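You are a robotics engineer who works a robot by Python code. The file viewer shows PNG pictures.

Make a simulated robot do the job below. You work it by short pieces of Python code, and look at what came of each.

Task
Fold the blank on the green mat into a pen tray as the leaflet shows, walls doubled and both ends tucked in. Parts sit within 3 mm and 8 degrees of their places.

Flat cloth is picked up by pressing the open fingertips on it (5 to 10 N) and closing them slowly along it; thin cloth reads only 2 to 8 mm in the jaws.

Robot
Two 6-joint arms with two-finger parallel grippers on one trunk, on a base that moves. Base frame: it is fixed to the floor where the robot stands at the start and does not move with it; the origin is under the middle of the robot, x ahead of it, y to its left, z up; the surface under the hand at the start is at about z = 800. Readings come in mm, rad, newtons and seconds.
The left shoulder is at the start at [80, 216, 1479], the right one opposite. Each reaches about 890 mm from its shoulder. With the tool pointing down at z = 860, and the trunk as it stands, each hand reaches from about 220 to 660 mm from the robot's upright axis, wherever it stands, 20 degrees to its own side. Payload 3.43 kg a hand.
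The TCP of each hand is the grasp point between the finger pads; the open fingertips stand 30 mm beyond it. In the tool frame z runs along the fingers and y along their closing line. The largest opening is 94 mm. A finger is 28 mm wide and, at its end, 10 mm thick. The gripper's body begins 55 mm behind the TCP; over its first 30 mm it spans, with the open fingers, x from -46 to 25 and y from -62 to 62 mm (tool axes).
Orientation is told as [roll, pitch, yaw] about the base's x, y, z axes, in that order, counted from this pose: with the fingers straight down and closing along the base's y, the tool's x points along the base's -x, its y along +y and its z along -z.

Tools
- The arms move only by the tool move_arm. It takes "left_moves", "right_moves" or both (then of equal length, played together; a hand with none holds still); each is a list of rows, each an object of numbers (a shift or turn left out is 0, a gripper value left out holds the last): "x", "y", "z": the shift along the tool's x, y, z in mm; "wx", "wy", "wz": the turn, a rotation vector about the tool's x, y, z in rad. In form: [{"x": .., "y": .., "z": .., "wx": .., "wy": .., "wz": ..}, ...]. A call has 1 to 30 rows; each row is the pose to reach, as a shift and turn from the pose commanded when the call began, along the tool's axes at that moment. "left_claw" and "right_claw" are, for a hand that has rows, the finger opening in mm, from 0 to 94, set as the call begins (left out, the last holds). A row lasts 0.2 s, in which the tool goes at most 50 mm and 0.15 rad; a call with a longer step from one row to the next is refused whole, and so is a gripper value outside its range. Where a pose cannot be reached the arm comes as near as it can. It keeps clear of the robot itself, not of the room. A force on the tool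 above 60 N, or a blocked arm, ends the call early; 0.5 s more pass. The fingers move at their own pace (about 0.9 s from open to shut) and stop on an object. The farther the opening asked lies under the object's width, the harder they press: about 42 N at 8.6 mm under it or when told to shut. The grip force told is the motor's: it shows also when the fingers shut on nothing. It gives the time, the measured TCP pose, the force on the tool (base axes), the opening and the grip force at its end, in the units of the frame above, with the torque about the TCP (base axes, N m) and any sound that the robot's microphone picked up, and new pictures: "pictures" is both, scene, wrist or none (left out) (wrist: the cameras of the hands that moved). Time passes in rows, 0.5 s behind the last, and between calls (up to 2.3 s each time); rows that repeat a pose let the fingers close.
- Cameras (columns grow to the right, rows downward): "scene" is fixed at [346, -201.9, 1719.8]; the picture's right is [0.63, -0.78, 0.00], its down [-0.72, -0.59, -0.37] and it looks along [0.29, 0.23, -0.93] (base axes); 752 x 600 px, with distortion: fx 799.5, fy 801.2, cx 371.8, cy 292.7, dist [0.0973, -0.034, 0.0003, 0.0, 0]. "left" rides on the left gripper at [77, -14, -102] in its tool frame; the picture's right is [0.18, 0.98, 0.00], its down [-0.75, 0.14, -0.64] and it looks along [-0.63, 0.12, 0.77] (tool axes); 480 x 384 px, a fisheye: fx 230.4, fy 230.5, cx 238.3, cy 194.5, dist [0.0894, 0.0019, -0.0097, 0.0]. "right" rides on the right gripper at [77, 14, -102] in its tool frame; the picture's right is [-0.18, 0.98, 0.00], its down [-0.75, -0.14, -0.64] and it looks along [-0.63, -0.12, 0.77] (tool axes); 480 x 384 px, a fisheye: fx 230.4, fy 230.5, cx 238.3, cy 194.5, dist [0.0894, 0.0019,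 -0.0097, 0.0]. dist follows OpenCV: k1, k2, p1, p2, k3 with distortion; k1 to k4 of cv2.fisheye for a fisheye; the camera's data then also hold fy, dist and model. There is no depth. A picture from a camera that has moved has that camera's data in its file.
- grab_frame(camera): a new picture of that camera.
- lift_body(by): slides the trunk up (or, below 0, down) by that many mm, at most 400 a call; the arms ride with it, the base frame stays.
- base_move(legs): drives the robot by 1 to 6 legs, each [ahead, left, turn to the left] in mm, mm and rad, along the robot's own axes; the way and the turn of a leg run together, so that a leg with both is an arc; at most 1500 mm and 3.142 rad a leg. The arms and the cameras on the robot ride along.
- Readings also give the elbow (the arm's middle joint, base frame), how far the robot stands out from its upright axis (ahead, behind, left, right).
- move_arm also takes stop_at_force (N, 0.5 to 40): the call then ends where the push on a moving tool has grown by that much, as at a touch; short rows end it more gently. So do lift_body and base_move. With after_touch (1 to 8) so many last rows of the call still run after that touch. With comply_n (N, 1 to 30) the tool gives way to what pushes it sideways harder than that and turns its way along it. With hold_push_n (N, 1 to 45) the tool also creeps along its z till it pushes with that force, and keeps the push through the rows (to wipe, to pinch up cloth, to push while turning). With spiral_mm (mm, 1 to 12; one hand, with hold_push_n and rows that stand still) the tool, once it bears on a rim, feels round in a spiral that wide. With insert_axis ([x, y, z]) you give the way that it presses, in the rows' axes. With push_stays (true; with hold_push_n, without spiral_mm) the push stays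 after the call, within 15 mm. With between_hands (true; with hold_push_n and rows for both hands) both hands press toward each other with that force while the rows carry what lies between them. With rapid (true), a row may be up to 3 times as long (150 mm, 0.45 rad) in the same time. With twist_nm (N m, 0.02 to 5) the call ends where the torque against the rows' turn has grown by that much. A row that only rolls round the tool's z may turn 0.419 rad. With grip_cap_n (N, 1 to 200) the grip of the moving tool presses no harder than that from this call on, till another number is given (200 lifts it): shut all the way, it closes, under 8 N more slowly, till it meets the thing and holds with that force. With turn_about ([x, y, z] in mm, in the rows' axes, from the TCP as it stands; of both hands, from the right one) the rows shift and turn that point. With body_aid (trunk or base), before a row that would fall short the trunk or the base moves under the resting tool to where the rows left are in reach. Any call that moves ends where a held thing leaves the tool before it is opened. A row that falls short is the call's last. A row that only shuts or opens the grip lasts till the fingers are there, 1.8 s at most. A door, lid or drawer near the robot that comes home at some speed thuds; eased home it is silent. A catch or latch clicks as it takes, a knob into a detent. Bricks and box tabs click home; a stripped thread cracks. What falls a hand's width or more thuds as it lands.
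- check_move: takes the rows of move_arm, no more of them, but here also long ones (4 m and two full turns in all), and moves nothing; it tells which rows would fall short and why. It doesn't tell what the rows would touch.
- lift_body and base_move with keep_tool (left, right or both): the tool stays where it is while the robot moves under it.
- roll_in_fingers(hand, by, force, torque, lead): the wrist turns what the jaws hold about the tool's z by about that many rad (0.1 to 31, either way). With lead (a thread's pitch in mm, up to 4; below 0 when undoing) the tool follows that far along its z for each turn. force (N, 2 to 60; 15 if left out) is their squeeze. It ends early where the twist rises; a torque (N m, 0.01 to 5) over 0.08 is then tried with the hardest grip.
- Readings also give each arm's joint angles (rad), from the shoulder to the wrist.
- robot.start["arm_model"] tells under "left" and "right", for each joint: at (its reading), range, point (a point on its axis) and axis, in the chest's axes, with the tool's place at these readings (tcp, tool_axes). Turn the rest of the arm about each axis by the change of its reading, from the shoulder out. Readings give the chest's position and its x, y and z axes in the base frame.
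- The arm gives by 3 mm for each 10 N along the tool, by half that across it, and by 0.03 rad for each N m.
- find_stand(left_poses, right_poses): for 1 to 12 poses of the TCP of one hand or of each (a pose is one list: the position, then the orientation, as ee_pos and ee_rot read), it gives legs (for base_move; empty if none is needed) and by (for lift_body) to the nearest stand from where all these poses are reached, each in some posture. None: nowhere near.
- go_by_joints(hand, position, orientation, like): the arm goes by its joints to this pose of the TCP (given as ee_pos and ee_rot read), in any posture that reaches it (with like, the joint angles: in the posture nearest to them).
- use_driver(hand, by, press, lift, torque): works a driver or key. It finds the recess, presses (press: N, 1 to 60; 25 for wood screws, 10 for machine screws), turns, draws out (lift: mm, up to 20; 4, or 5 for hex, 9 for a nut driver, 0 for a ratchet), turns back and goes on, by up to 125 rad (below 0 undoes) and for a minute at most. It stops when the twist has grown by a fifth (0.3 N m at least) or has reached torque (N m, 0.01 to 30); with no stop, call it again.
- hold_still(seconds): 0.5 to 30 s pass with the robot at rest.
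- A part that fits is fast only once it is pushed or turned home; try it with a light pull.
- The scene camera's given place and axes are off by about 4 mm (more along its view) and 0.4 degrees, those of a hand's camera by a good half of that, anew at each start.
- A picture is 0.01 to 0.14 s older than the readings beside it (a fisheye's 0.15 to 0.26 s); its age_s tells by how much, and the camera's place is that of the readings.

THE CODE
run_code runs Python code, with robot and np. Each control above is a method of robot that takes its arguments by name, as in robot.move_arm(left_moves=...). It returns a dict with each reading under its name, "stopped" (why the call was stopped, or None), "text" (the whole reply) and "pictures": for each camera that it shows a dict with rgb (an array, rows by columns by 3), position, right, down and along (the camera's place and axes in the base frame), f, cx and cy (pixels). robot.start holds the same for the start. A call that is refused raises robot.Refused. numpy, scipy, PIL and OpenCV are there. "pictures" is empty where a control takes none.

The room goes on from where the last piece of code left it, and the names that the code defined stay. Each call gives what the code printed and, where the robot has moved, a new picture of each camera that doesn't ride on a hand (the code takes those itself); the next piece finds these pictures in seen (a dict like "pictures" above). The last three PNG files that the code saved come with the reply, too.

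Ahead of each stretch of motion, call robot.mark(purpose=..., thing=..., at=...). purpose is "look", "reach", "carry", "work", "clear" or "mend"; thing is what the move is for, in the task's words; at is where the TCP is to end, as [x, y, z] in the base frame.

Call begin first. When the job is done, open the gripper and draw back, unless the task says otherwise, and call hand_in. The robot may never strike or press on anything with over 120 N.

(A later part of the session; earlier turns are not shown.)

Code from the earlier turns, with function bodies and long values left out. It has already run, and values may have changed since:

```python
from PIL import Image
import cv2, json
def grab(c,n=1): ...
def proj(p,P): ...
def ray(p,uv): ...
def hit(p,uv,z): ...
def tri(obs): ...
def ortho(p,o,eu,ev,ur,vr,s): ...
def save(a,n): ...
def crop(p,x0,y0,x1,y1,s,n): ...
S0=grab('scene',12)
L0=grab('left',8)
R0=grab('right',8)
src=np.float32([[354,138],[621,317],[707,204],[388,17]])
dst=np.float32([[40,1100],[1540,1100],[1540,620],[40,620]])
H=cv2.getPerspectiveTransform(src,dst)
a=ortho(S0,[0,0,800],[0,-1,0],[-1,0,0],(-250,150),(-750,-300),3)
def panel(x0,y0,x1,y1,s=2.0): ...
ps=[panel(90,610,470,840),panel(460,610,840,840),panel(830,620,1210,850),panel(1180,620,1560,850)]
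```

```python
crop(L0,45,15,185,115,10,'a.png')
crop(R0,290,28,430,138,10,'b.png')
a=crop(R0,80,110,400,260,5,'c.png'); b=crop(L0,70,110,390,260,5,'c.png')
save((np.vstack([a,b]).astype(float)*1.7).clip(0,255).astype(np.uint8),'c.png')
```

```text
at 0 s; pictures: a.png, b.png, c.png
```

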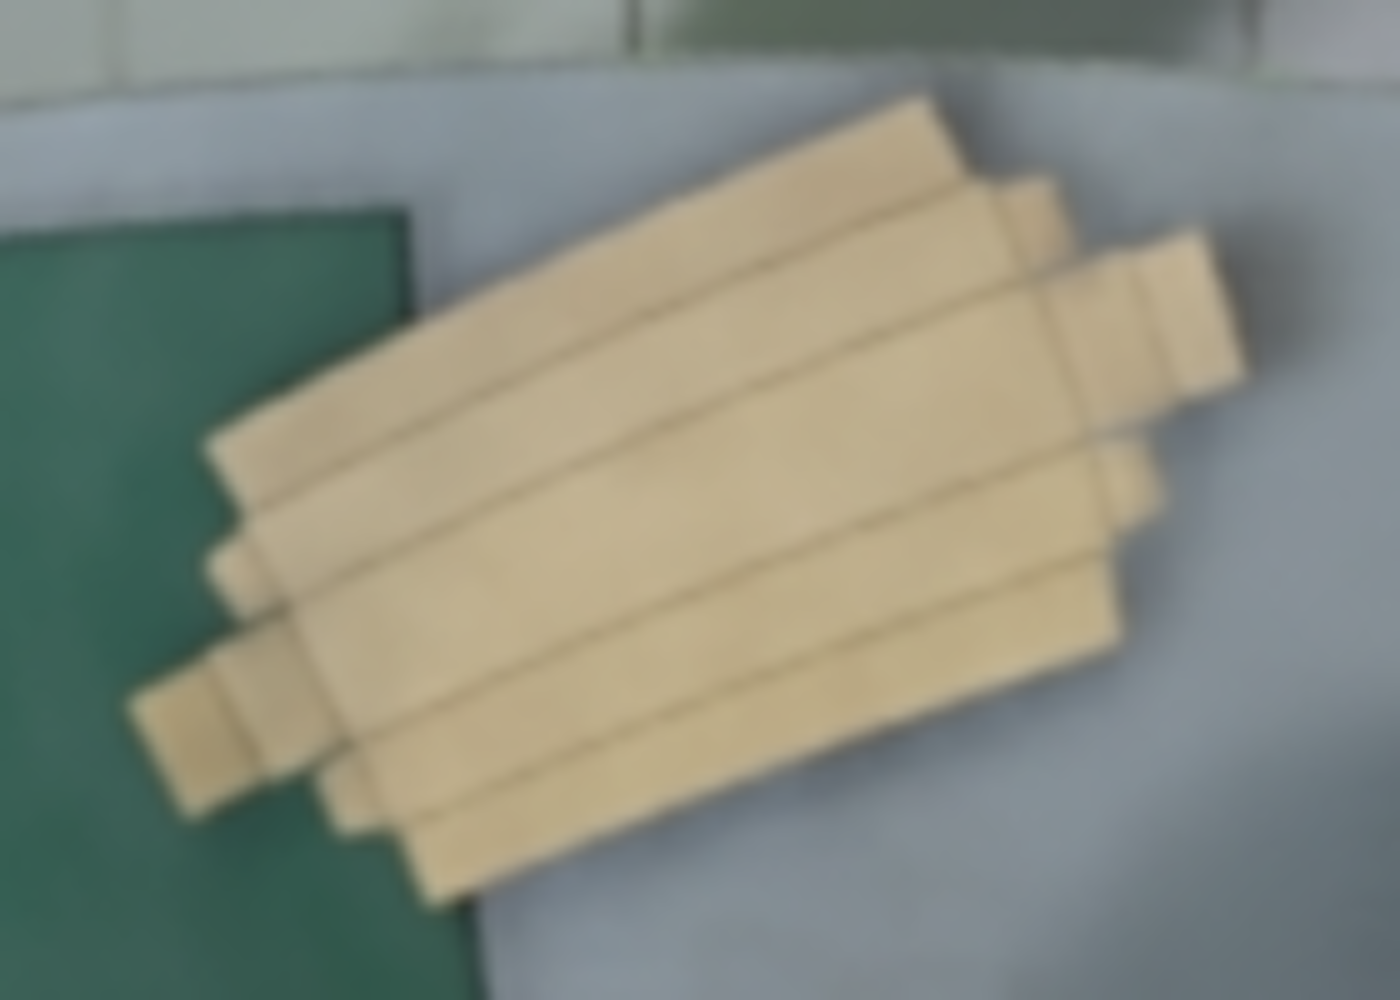

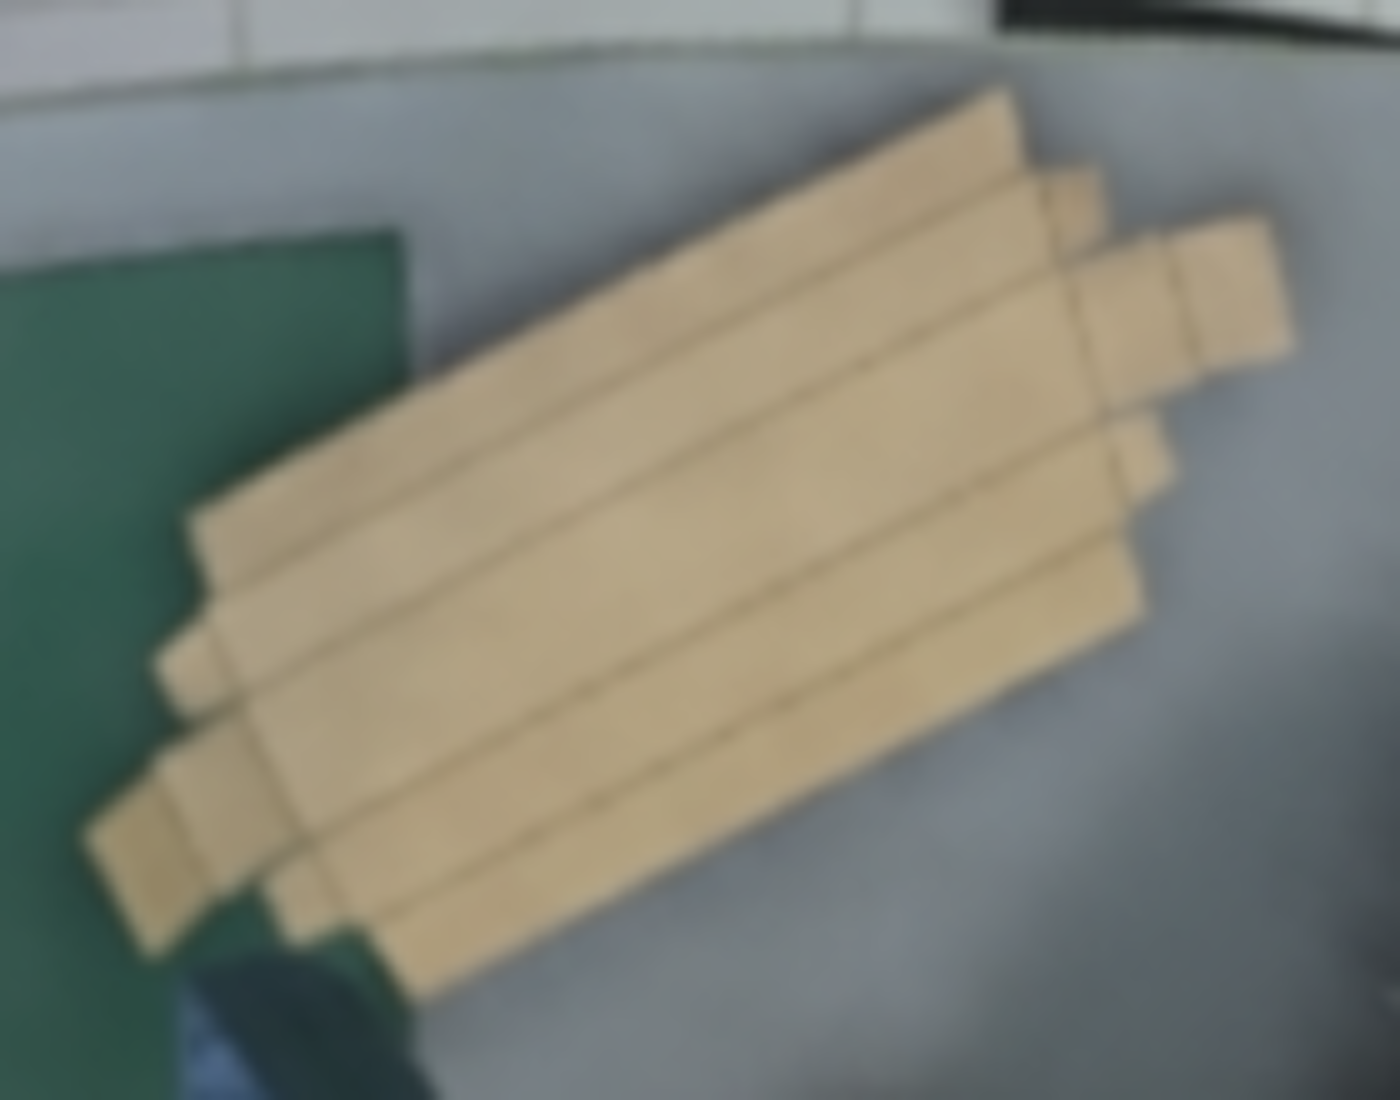

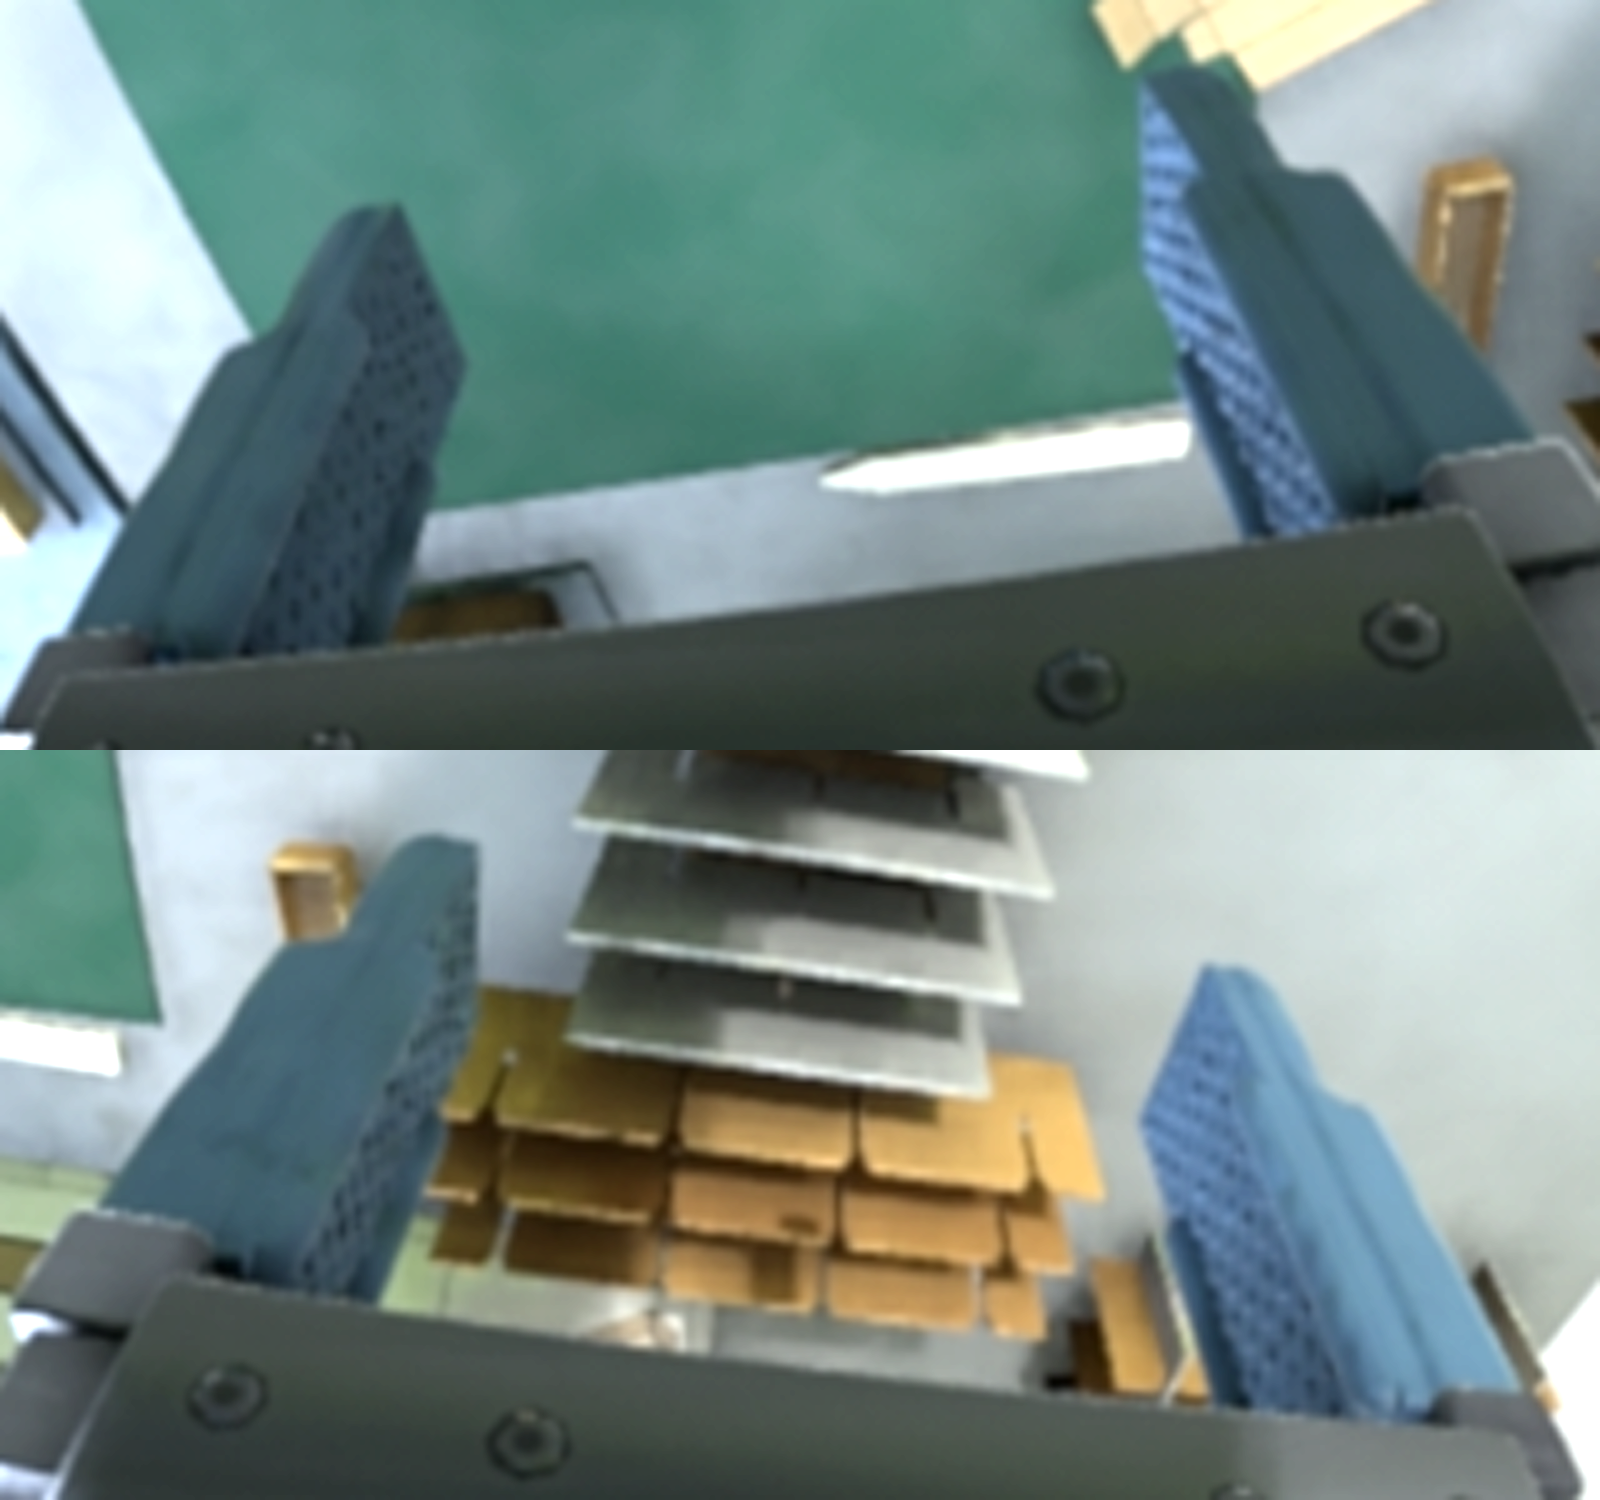

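```python
from scipy.optimize import least_squares
from scipy.spatial.transform import Rotation as Rot
np.set_printoptions(precision=2,suppress=True,linewidth=160)
def px(X,Y,x0,y0,s): return np.array([x0+(X+.5)/s-.5,y0+(Y+.5)/s-.5])
# key: (part, e, s) e=-1 left,+1 right ; s=+1 far,-1 near
oS={('f',-1,1):(251,962),('f',-1,-1):(217,1080),('f',1,1):(905,1137),('f',1,-1):(868,1255),('w',-1,1):(279,893),('w',-1,-1):(197,1145),('w',1,1):(920,1063),('w',1,-1):(848,1322),('i',-1,1):(315,826),('i',-1,-1):(184,1205),('i',1,1):(924,991),('i',1,-1):(812,1383),('e',-1,1):(177,942),('e',-1,-1):(142,1050),('t',-1,1):(113,917),('t',-1,-1):(76,1016),('ao',-1,1):(235,895),('ai',-1,1):(218,945),('ai',-1,-1):(175,1072),('ao',-1,-1):(155,1120),('ao',1,1):(960,1087),('ai',1,1):(947,1140),('ai',1,-1):(908,1268),('ao',1,-1):(895,1320)}
oL={('f',-1,-1):(1035,280),('f',-1,1):(1090,438),('f',1,-1):(285,605),('f',1,1):(352,745),('w',-1,-1):(988,178),('w',-1,1):(1118,545),('w',1,-1):(243,520),('w',1,1):(392,828),('i',-1,-1):(927,92),('i',-1,1):(1123,640),('i',1,-1):(203,443),('i',1,1):(432,910),('e',-1,-1):(1132,250),('e',-1,1):(1180,402),('t',-1,-1):(1205,228),('t',-1,1):(1248,375),('e',1,-1):(205,655),('e',1,1):(268,783),('t',1,-1):(127,703),('t',1,1):(190,822),('ao',-1,-1):(1053,177),('ai',-1,-1):(1078,250),('ai',-1,1):(1142,436),('ao',-1,1):(1165,510),('ao',1,-1):(203,565),('ai',1,-1):(242,622),('ai',1,1):(315,770),('ao',1,1):(342,838)}
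oR={('f',-1,-1):(1065,265),('f',-1,1):(1105,420),('f',1,-1):(240,700),('f',1,1):(310,843),('w',-1,-1):(1040,172),('w',-1,1):(1130,520),('w',1,-1):(205,607),('w',1,1):(352,925),('i',-1,-1):(1007,85),('i',-1,1):(1147,615),('i',1,-1):(185,515),('i',1,1):(420,1005),('e',-1,-1):(1165,232),('e',-1,1):(1205,378),('t',-1,-1):(1267,212),('t',-1,1):(1295,352),('e',1,-1):(155,768),('e',1,1):(220,902),('t',1,-1):(80,835),('t',1,1):(152,962),('ao',-1,-1):(1098,167),('ai',-1,-1):(1110,235),('ai',-1,1):(1155,408),('ao',-1,1):(1178,478),('ao',1,-1):(150,662),('ai',1,-1):(187,720),('ai',1,1):(262,878),('ao',1,1):(295,948)}
oS={k:px(*v,240,190,6) for k,v in oS.items()};oL={k:px(*v,45,15,10) for k,v in oL.items()};oR={k:px(*v,290,28,10) for k,v in oR.items()}
for k in oL:
    X,e=tri([(L0,oL[k]),(R0,oR[k])]); print(k,X,e, hit(S0,oS[k],X[2]) if k in oS else '')
names=['x','y','z','yaw','L','W','H','Hi','Li','He','We','Ht','Wt','E','e0','e1','aw','ai','ae','at','aa']
x0=[520,0,801,-1.17,135,24,15,14,130,16,22,14,20,10,1,12,.2,.2,.2,.2,.2]
def kp(d,k):
    t,e,s=k
    wd=np.array([0,s*np.cos(d['aw']),np.sin(d['aw'])]); wn=np.array([0,-s*np.sin(d['aw']),np.cos(d['aw'])])
    f=np.array([e*d['L']/2,s*d['W']/2,0])
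    if t=='f':P=f
    if t=='w':P=f+d['H']*wd
    if t=='i':
        a=d['aw']+d['ai'];P=f+d['H']*wd+d['Hi']*np.array([0,s*np.cos(a),np.sin(a)]);P[0]=e*d['Li']/2
    if t in('e','t'):
        P=np.array([e*(d['L']/2+d['He']*np.cos(d['ae'])),s*d['We']/2,d['He']*np.sin(d['ae'])])
        if t=='t':
            a=d['ae']+d['at'];P=P+d['Ht']*np.array([e*np.cos(a),0,np.sin(a)]);P[1]=s*d['Wt']/2
    if t in('ai','ao'):
        P=f+wd*(d['e0'] if t=='ai' else d['e1'])+d['E']*(np.cos(d['aa'])*np.array([e,0,0])+np.sin(d['aa'])*wn)
    return Rot.from_euler('z',d['yaw']).apply(P)+[d['x'],d['y'],d['z']]
def adj(p,q):
    p=dict(p);R=Rot.from_rotvec(q[3:]).as_matrix()
    p['position']=p['position']+q[:3]
    for k in('right','down','along'):p[k]=R@p[k]
    return p
def res(x):
    d=dict(zip(names,x));r=[];n=len(names)
    for j,(p,o,sp,sr) in enumerate([(S0,oS,4,.007),(L0,oL,2,.004),(R0,oR,2,.004)]):
        q=x[n+6*j:n+6*j+6];pp=adj(p,q)
        for k,v in o.items(): r+=list((proj(pp,kp(d,k))-v)/.3)
        r+=list(q[:3]/sp)+list(q[3:]/sr)
    return np.array(r)
f=least_squares(res,x0+[0]*18); sd=np.sqrt(np.diag(np.linalg.inv(f.jac.T@f.jac)))
for n,v,s in zip(names,f.x,sd):print(n,round(v,3),round(s,3))
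print(f.x[len(names):].reshape(3,6)*[1,1,1,57,57,57],np.sqrt(np.mean(f.fun**2)))
fit0=f.x.copy()
# finger geometry in the tool frame
def Rtool(rpy): return Rot.from_euler('xyz',rpy).as_matrix()@np.diag([-1,1,-1.])
def tool_ray(p,uv,pos,rpy):
    R=Rtool(rpy);return R.T@(p['position']-pos),R.T@ray(p,uv)
st=robot.start
for nm,XY,yv in [('tip near',(398,203),-47),('tip far',(467,365),-47),('tip near',(1142,75),47),('tip far',(1143,270),47),('step',(365,325),-47),('step',(1190,190),47),('stepfar',(437,470),-47),('stepfar',(1178,358),47)]:
    o,w=tool_ray(R0,px(*XY,80,110,5),np.array(st['right_ee_pos']),st['right_ee_rot']);print(nm,o+w*(yv-o[1])/w[1])
for nm,XY in [('outer tip',(340,215)),('outer tip',(1225,75)),('ostep',(275,335)),('ostep',(225,352)),('ostep',(1285,168)),('ostep',(1345,178)),('top',(70,630)),('top',(1530,440))]:
    o,w=tool_ray(R0,px(*XY,80,110,5),np.array(st['right_ee_pos']),st['right_ee_rot']);print(nm,o+w*(14-o[0])/w[0],o+w*(12-o[0])/w[0])
```

```text
('f', -1, -1) [481.99  50.24 800.64] [array([ 0.1, -1. ]), array([-0.,  1.])] [480.43  54.27 800.64]
('f', -1, 1) [503.93  59.28 800.58] [array([ 0.1, -0.7]), array([-0. ,  0.7])] [502.93  65.24 800.58]
('f', 1, -1) [534.85 -74.61 802.97] [array([ 0.1, -0.6]), array([0.1, 0.7])] [533.61 -68.37 802.97]
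('f', 1, 1) [557.4  -64.79 802.97] [array([ 0.1, -0.7]), array([0.1, 0.8])] [556.64 -59.24 802.97]
('w', -1, -1) [468.48  43.58 803.09] [array([ 0.1, -0.8]), array([-0. ,  0.8])] [467.77  47.85 803.09]
('w', -1, 1) [518.59  64.55 802.04] [array([ 0.1, -0.8]), array([-0. ,  0.8])] [517.04  70.05 802.04]
('w', 1, -1) [520.71 -79.54 804.86] [array([ 0.1, -0.8]), array([0.1, 0.9])] [520.5  -73.88 804.86]
('w', 1, 1) [570.78 -58.6  803.58] [array([ 0.1, -0.7]), array([0.1, 0.8])] [570.14 -52.27 803.58]
('i', -1, -1) [456.8   35.55 806.49] [array([ 0.1, -1.1]), array([-0. ,  1.1])] [456.78  40.88 806.49]
('i', -1, 1) [531.74  66.95 805.86] [array([ 0.1, -0.6]), array([0. , 0.6])] [531.5   72.66 805.86]
('i', 1, -1) [507.34 -82.66 808.82] [array([ 0.1, -1.1]), array([0.1, 1.3])] [506.19 -76.48 808.82]
('i', 1, 1) [582.48 -49.57 808.68] [array([ 0.1, -0.7]), array([0.1, 0.7])] [580.93 -44.54 808.68]
('e', -1, -1) [476.67  64.83 803.4 ] [array([ 0.1, -1. ]), array([-0.,  1.])] [475.31  69.1  803.4 ]
('e', -1, 1) [497.03  73.29 804.52] [array([ 0.1, -0.8]), array([-0. ,  0.8])] [496.11  78.31 804.52]
('t', -1, -1) [472.36  76.83 810.53] [array([ 0.1, -0.9]), array([-0. ,  0.9])] [471.32  81.71 810.53]
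('t', -1, 1) [491.7   84.22 810.58] [array([ 0.1, -0.7]), array([-0. ,  0.7])] [491.02  89.76 810.58]
('e', 1, -1) [541.85 -88.15 807.27] [array([ 0.1, -0.7]), array([0.1, 0.8])] 
('e', 1, 1) [563.09 -79.38 806.89] [array([ 0.1, -0.7]), array([0.1, 0.7])] 
('t', 1, -1) [ 548.06 -100.42  813.19] [array([ 0.1, -0.8]), array([0.1, 0.9])] 
('t', 1, 1) [567.95 -91.18 813.5 ] [array([ 0.1, -0.6]), array([0.1, 0.7])] 
('ao', -1, -1) [467.72  52.93 803.22] [array([ 0.1, -0.9]), array([-0. ,  0.9])] [466.34  57.61 803.22]
('ai', -1, -1) [477.43  56.63 801.82] [array([ 0.1, -0.9]), array([-0. ,  0.9])] [476.27  61.48 801.82]
('ai', -1, 1) [502.43  67.23 801.5 ] [array([ 0.2, -1. ]), array([-0.,  1.])] [501.28  72.45 801.5 ]
('ao', -1, 1) [512.41  71.59 803.03] [array([ 0.2, -1. ]), array([-0. ,  0.9])] [511.    76.32 803.03]
('ao', 1, -1) [527.5  -87.69 805.5 ] [array([ 0.1, -0.9]), array([0.1, 1. ])] [526.42 -80.78 805.5 ]
('ai', 1, -1) [536.99 -82.5  803.92] [array([ 0.1, -0.9]), array([0.1, 1.1])] [536.32 -76.15 803.92]
('ai', 1, 1) [561.66 -72.18 803.55] [array([ 0.1, -0.7]), array([0.1, 0.8])] [561.24 -66.12 803.55]
('ao', 1, 1) [572.6  -67.71 804.91] [array([ 0.1, -0.6]), array([0.1, 0.7])] [570.96 -61.65 804.91]
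x 518.611 1.714
y -3.892 1.514
z 804.661 2.88
yaw -1.165 0.003
L 133.479 0.781
W 24.31 0.279
H 14.767 0.192
Hi 14.243 0.205
Li 126.873 0.762
He 16.192 0.195
We 22.488 0.301
Ht 14.393 0.238
Wt 21.118 0.295
E 8.534 0.13
e0 1.382 0.173
e1 12.22 0.191
aw 0.123 0.021
ai 0.166 0.039
ae 0.236 0.024
at 0.264 0.046
aa 0.129 0.033
[[ 0.39 -3.23  1.96  0.15  0.08 -0.26]
 [-0.86 -0.96  0.06  0.43  0.12  0.05]
 [ 0.77  1.77 -0.55  0.59  0.03 -0.05]] 0.9395831541844806
tip near [ 17.65 -47.    22.83]
tip far [ -8.27 -47.    22.64]
tip near [14.21 47.   30.43]
tip far [-15.7   47.    31.58]
step [ 13.02 -47.     2.53]
step [ 9.45 47.    9.1 ]
stepfar [ -9.71 -47.     2.63]
stepfar [-16.94  47.    12.66]
outer tip [ 14.   -59.8   30.89] [ 12.   -62.22  35.21]
outer tip [14.   56.92 27.86] [12.   58.3  32.09]
ostep [ 14.   -58.6    2.48] [ 12.   -60.97   5.88]
ostep [ 14.   -64.97   0.87] [ 12.   -67.55   4.21]
ostep [14.   55.84  3.43] [12.   57.19  6.86]
ostep [14.   61.23 -0.13] [12.   62.75  3.19]
top [ 14.   -64.37 -41.84] [ 12.   -66.94 -39.88]
top [ 14.    60.63 -41.74] [ 12.    62.13 -39.78]
at 0 s; pictures: none, as the robot has not moved
```

```python
for nm,uv in [('mat nl',(335.5,426)),('mat fl',(452,282)),('mat fr',(695,454)),('folder l',(470,284)),('folder r',(563,350)),('sample',(371,301))]:
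    print(nm,hit(S0,np.array(uv,float),801))
print('mat corner',tri([(L0,px(408,207,45,15,10)),(R0,px(402,230,290,28,10))]))
print('strip top',tri([(L0,np.array([186.5,98.5])),(R0,np.array([472,107.]))]), tri([(L0,np.array([186.5,98.5])),(S0,px(50,515,240,190,6))]))
AM=robot.start['arm_model']
def fk(h,q,chest=np.array([0,0,1479.3])):
    m=AM[h];R=np.eye(3);t=np.zeros(3);pts=[]
    for i in range(7):
        a=np.array(m['axis'][i]);p=np.array(m['point'][i]);pts.append(R@p+t+chest)
        Ri=Rot.from_rotvec(a*(q[i]-m['at'][i])).as_matrix()
        t=t+R@(p-Ri@p);R=R@Ri
    return R@np.array(m['tcp'])+t+chest,R@np.array(m['tool_axes']).T,pts
def ik(h,P,R,chest,q0=None):
    m=AM[h];q0=np.array(m['at']) if q0 is None else q0
    def r(q):
        p,Rr,_=fk(h,q,chest);return np.r_[p-P,200*Rot.from_matrix(Rr@R.T).as_rotvec(),q[2]]
    f=least_squares(r,q0);return f.x,f.cost
def Rh(h,tilt,yaw=0,lean=0):
    # camera on the inner side; tilt>0: the hand leans outward (away from the tray's middle)
    s=1 if h=='left' else -1
    return Rot.from_euler('z',yaw).as_matrix()@Rot.from_euler('y',np.radians(lean)).as_matrix()@Rot.from_euler('x',-s*np.radians(tilt)).as_matrix()@Rtool([0,0,s*np.pi/2])
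def rpy(R): return Rot.from_matrix(R@np.diag([-1,1,-1.])).as_euler('xyz')
for by,dz in [(0,0),(0,-100),(0,-150),(-170,0),(-170,-80)]:
    print('base y',by,'dz',dz)
    for h,u,t in [('left',0,0),('left',-82,-12),('left',-50,55),('right',0,0),('right',82,-12),('right',50,55)]:
        R=Rh(h,t);tip=np.array([535,-170-u,812]);q,c=ik(h,tip-30*R[:,2],R,np.array([0,by,1479.3+dz]));print(h,u,t,q,round(c,1))
```

```text
mat nl [473.52 -44.32 801.  ]
mat fl [702.24 -40.95 801.  ]
mat fr [ 706.5  -378.02  801.  ]
folder l [714.13 -59.85 801.  ]
folder r [ 715.39 -196.36  801.  ]
sample [619.28  21.21 801.  ]
mat corner (array([474.02, -49.  , 800.12]), [array([ 0.1, -0.9]), array([0.1, 1.1])])
strip top (array([530.14, 126.28, 885.61]), [array([ 0.2, -0.8]), array([-0. ,  0.7])]) (array([529.86, 126.73, 889.04]), [array([-0. , -0.1]), array([ 0.1, -0. ])])
base y 0 dz 0
left 0 0 [-0.7   0.82 -0.    0.22  0.   -0.91  2.27] 868.2
left -82 -12 [-0.66  0.8   0.    0.22 -0.18 -1.06  2.31] 440.8
left -50 55 [-0.32  0.63 -0.    0.22  1.24 -0.88  1.06] 296.3
right 0 0 [-0.1   0.34  0.    1.02  0.   -1.36  1.67] 0.0
right 82 -12 [-0.03  0.34 -0.    1.01 -0.21 -1.35  1.65] 0.0
right 50 55 [ 0.4   0.64 -0.    0.22  0.86 -1.33  0.78] 484.8
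base y 0 dz -100
left 0 0 [-0.7   0.91  0.    0.32  0.   -1.23  2.27] 0.0
left -82 -12 [-0.66  0.73 -0.    0.66 -0.17 -1.52  2.25] 0.0
left -50 55 [-0.3   0.41  0.    0.91  1.01 -1.18  1.53] 0.0
right 0 0 [-0.1   0.29 -0.    1.42  0.   -1.7   1.67] 0.0
right 82 -12 [-0.03  0.28 -0.    1.41 -0.21 -1.69  1.57] 0.0
right 50 55 [ 0.41  0.49 -0.    0.77  0.86 -1.71  1.08] 0.0
base y 0 dz -150
left 0 0 [-0.7   0.78 -0.    0.75  0.   -1.53  2.27] 0.0
left -82 -12 [-0.66  0.68 -0.    0.91 -0.17 -1.72  2.22] 0.0
left -50 55 [-0.3   0.36 -0.    1.15  0.95 -1.29  1.7 ] 0.0
right 0 0 [-0.1   0.3  -0.    1.55  0.   -1.85  1.67] 0.0
right 82 -12 [-0.03  0.29  0.    1.55 -0.22 -1.84  1.54] 0.0
right 50 55 [ 0.41  0.43 -0.    1.05  0.9  -1.84  1.25] 0.0
base y -170 dz 0
left 0 0 [-0.44  0.53  0.    0.7   0.   -1.24  2.01] 0.0
left -82 -12 [-0.38  0.48 -0.    0.78 -0.2  -1.34  2.01] 0.0
left -50 55 [ 0.05  0.6  -0.    0.22  1.06 -1.16  0.9 ] 79.6
right 0 0 [-0.44  0.53  0.    0.7   0.   -1.24  2.01] 0.0
right 82 -12 [-0.38  0.48 -0.    0.78 -0.2  -1.34  2.01] 0.0
right 50 55 [ 0.05  0.6   0.    0.22  1.06 -1.16  0.9 ] 79.6
base y -170 dz -80
left 0 0 [-0.44  0.44 -0.    1.13  0.   -1.56  2.01] 0.0
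left -82 -12 [-0.38  0.39  0.    1.18 -0.19 -1.65  1.94] 0.0
left -50 55 [ 0.06  0.36  0.    0.92  0.97 -1.45  1.3 ] 0.0
right 0 0 [-0.44  0.44  0.    1.13  0.   -1.56  2.01] 0.0
right 82 -12 [-0.38  0.39  0.    1.18 -0.19 -1.65  1.94] 0.0
right 50 55 [ 0.06  0.36 -0.    0.92  0.97 -1.45  1.3 ] 0.0
at 0 s; pictures: none, as the robot has not moved
```

```python
from scipy.spatial.transform import Slerp
cmd={h:(np.array(st[h+'_ee_pos'],float),Rtool([0,0,0])) for h in('left','right')}
cmd['left']=(np.array([524,183.6,1040.]),Rtool([0,0,0]));cmd['right']=(np.array([505.3,-174.9,1013.2]),Rtool([0,0,0]))
last=[st];LOG=[]
def rows_of(h,poses):
    P0,R0_=cmd[h];out=[]
    for P,R in poses:
        d=R0_.T@(np.asarray(P,float)-P0);w=Rot.from_matrix(R0_.T@R).as_rotvec()
        out.append(dict(x=float(d[0]),y=float(d[1]),z=float(d[2]),wx=float(w[0]),wy=float(w[1]),wz=float(w[2])))
    return out
def path(h,wps,n=None,v=40,w=.13,start=None,ease=True):
    ps=[start or cmd[h]]+[(np.asarray(P,float),R) for P,R in wps]
    c=[0]
    for a,b in zip(ps,ps[1:]): c.append(c[-1]+max(np.linalg.norm(b[0]-a[0])/v,Rot.from_matrix(a[1].T@b[1]).magnitude()/w,1e-6))
    if n is None:n=int(np.ceil(c[-1]))+(1 if ease else 0)
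    wt=np.ones(n)
    if ease and n>2: wt[0]=wt[-1]=.5
    s=np.minimum(np.cumsum(wt)/wt.sum()*c[-1],c[-1])
    sl=Slerp(c,Rot.from_matrix([p[1] for p in ps]));PP=np.array([p[0] for p in ps])
    return [(np.array([np.interp(t,c,PP[:,i]) for i in range(3)]),sl(t).as_matrix()) for t in s]
def rep(r):
    last[0]=r;print('t',r['t'],'stopped',r['stopped'],'chest z',r['chest position'][2],{k:v for k,v in r.items() if k not in st})
    for h in('left','right'):
        P=np.array(r[h+'_ee_pos']);R=Rtool(r[h+'_ee_rot'])
        print(' ',h,'tip',P+30*R[:,2],'err',P-cmd[h][0],np.degrees(Rot.from_matrix(R@cmd[h][1].T).as_rotvec()),'F',r[h+'_wrist_force'],'T',r[h+'_wrist_torque'],'w',r[h+'_grip_width'],'g',r[h+'_grasp_force'])
    ex=[l for l in r['text'].split('\n') if l.split(':')[0] not in st]
    if ex:print('  ',ex)
    LOG.append((r['t'],dict(cmd),{k:v for k,v in r.items() if k!='pictures'}))
def mv(left=None,right=None,lc=None,rc=None,check=False,**kw):
    a={};n=max(len(left or []),len(right or []))
    for h,p,c in(('left',left,lc),('right',right,rc)):
        if p:
            p=list(p)+[p[-1]]*(n-len(p));a[h+'_moves']=rows_of(h,p)
            if c is not None and not check:a[h+'_claw']=float(c)
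    if check: print(robot.check_move(**a)['text']);return
    r=robot.move_arm(**a,**kw)
    for h,p in(('left',left),('right',right)):
        if p:
            cmd[h]=(np.array(p[-1][0],float),p[-1][1])
            if r['stopped']: cmd[h]=(np.array(r[h+'_ee_pos'],float),p[-1][1] if np.allclose(p[0][1],p[-1][1]) else Rtool(r[h+'_ee_rot']))
    rep(r);return r
def tp(tip,R): return (np.asarray(tip,float)-30*R[:,2],R)
def mark(p,t,at): robot.mark(purpose=p,thing=t,at=[float(x) for x in at])
Rg=Rh('right',0,yaw=-1.165+np.pi/2)
pr=path('right',[([518.8,-5,1013],Rg)],n=14)
pl=path('left',[([510,195,1105],Rh('left',50))],n=14)
mv(pl,pr,check=True)
```

```text
left hand would fall short: row 1, 2, 3, 4, 5, 6, 7, 8, 9, 10, 11, 12, 13, 14 (row 1: joint 5 at its end (1 is at the shoulder); short by 3.0 mm and 0.052 rad; no clear posture reaches the last pose from here; it does with the base 71.0 mm ahead and 71.0 to the left; it does with the tool turned by [0.0, -0.175, 0.192] rad about the base axes; with body_aid the robot looks for a place from which the rows are in reach)
at 0 s; pictures: scene
```

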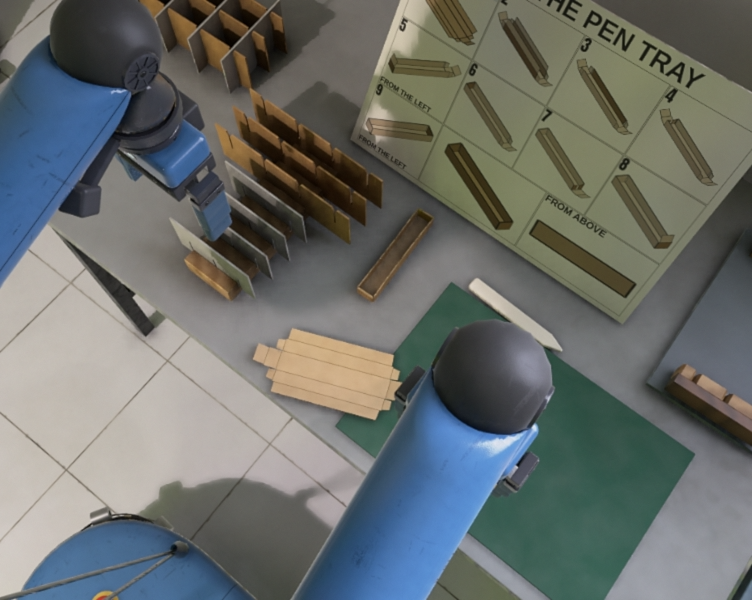

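```python
pr=path('right',[([516,-30,910],Rh('right',0,yaw=.52)),([518.8,-5,862],Rg)],n=12)
mv(None,pr,check=True)
mark('reach','blank',[518.8,-5,833])
r=mv(None,pr)
R1=grab('right',6)
crop(R1,0,0,480,384,3,'a.png')
print(R1['position'])
```

```text
every row is in reach
t 2.9 stopped None chest z 1479.5 {"right joints allow a turn about the tool's z of": [1.396, -4.538]}
  left tip [ 524.34  183.3  1010.1 ] err [ 0.4 -0.3  0.1] [ 0.    0.11 -0.11] F [0.3, -0.2, 0.5] T [0.02, 0.0, -0.03] w 94.2 g 0.0
  right tip [518.81  -4.91 833.1 ] err [-0.1  0.2  1.1] [-0.22 -0.22  0.06] F [0.2, 0.1, 0.3] T [0.01, -0.01, 0.01] w 94.1 g 0.1
   ["right joints allow a turn about the tool's z of: [1.396, -4.538]"]
[502.1  71.7 963.6]
at 3 s; pictures: scene, a.png
```

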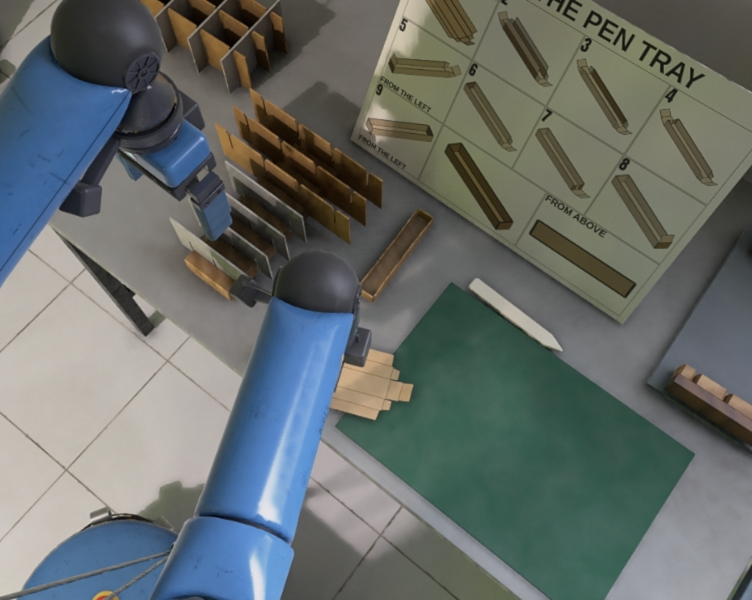

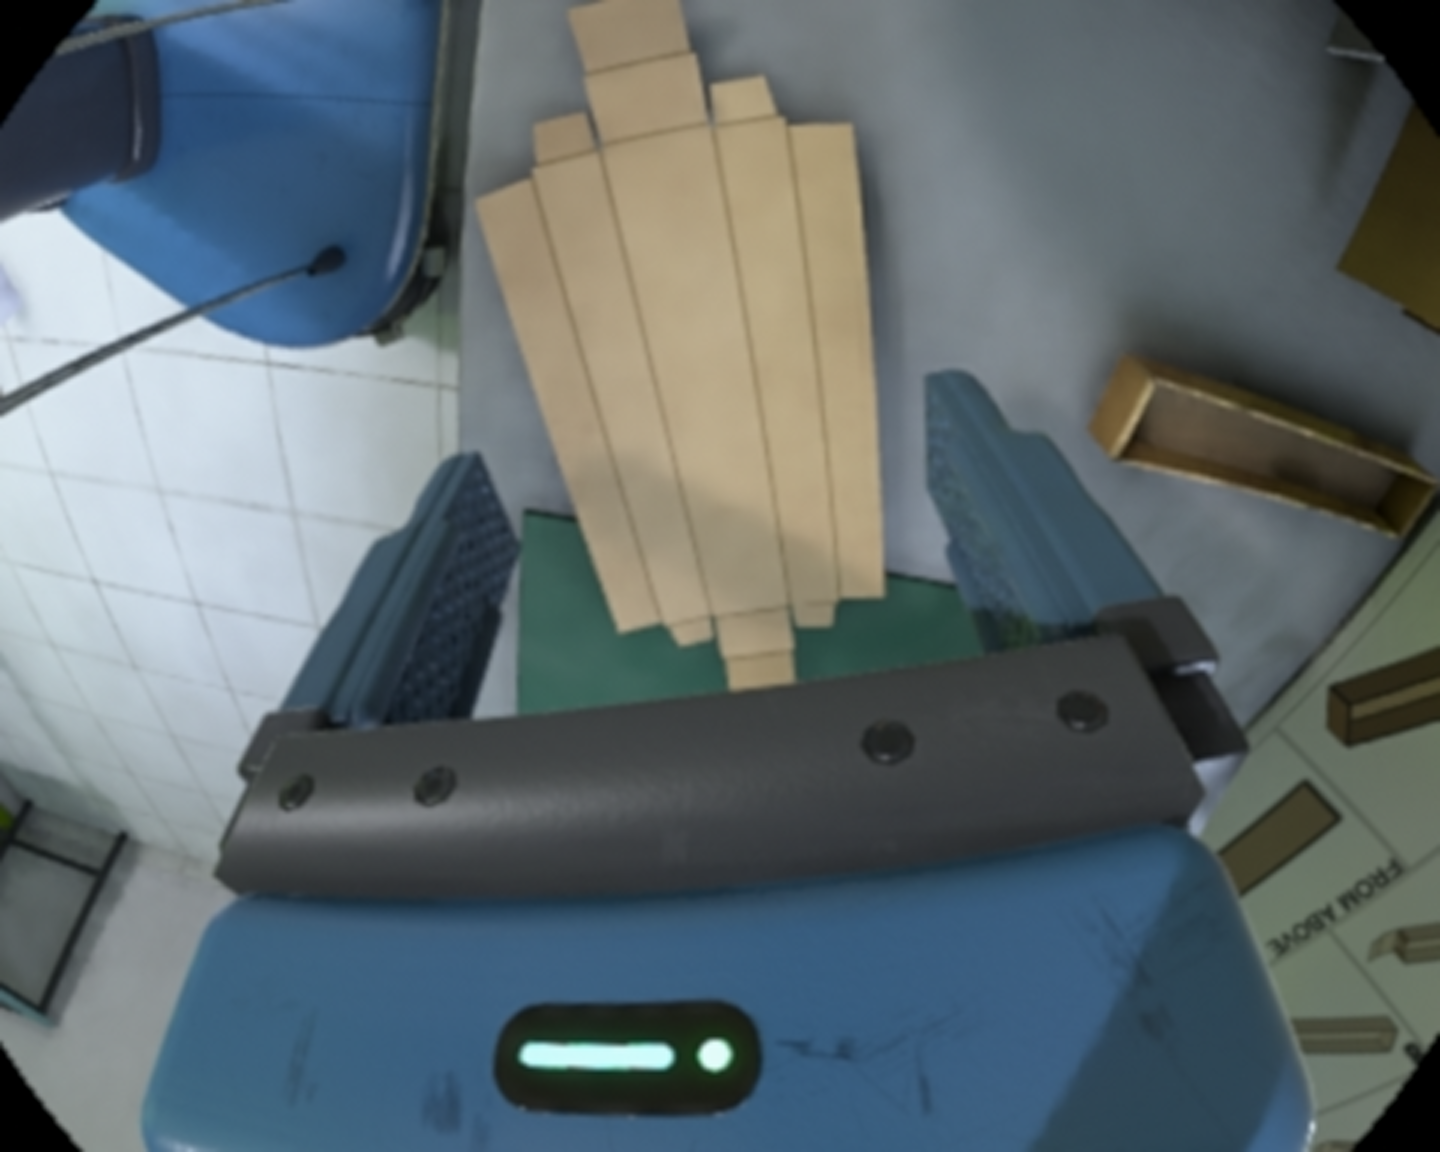

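```python
a=crop(R1,150,0,300,80,10,'a.png');b=crop(R1,165,160,315,240,10,'a.png');save(np.vstack([a,b]),'a.png')
a=crop(R1,355,105,480,190,12,'b.png');save((a*1.5).clip(0,255).astype(np.uint8),'b.png')
a=crop(R1,110,135,185,210,10,'c.png');b=crop(R1,295,115,370,190,10,'c.png');c=crop(L0,110,115,185,190,10,'c.png');d=crop(L0,290,140,365,215,10,'c.png')
save((np.vstack([np.hstack([a,b]),np.hstack([c,d])])*1.5).clip(0,255).astype(np.uint8),'c.png')
```

```text
at 3 s; pictures: a.png, b.png, c.png
```

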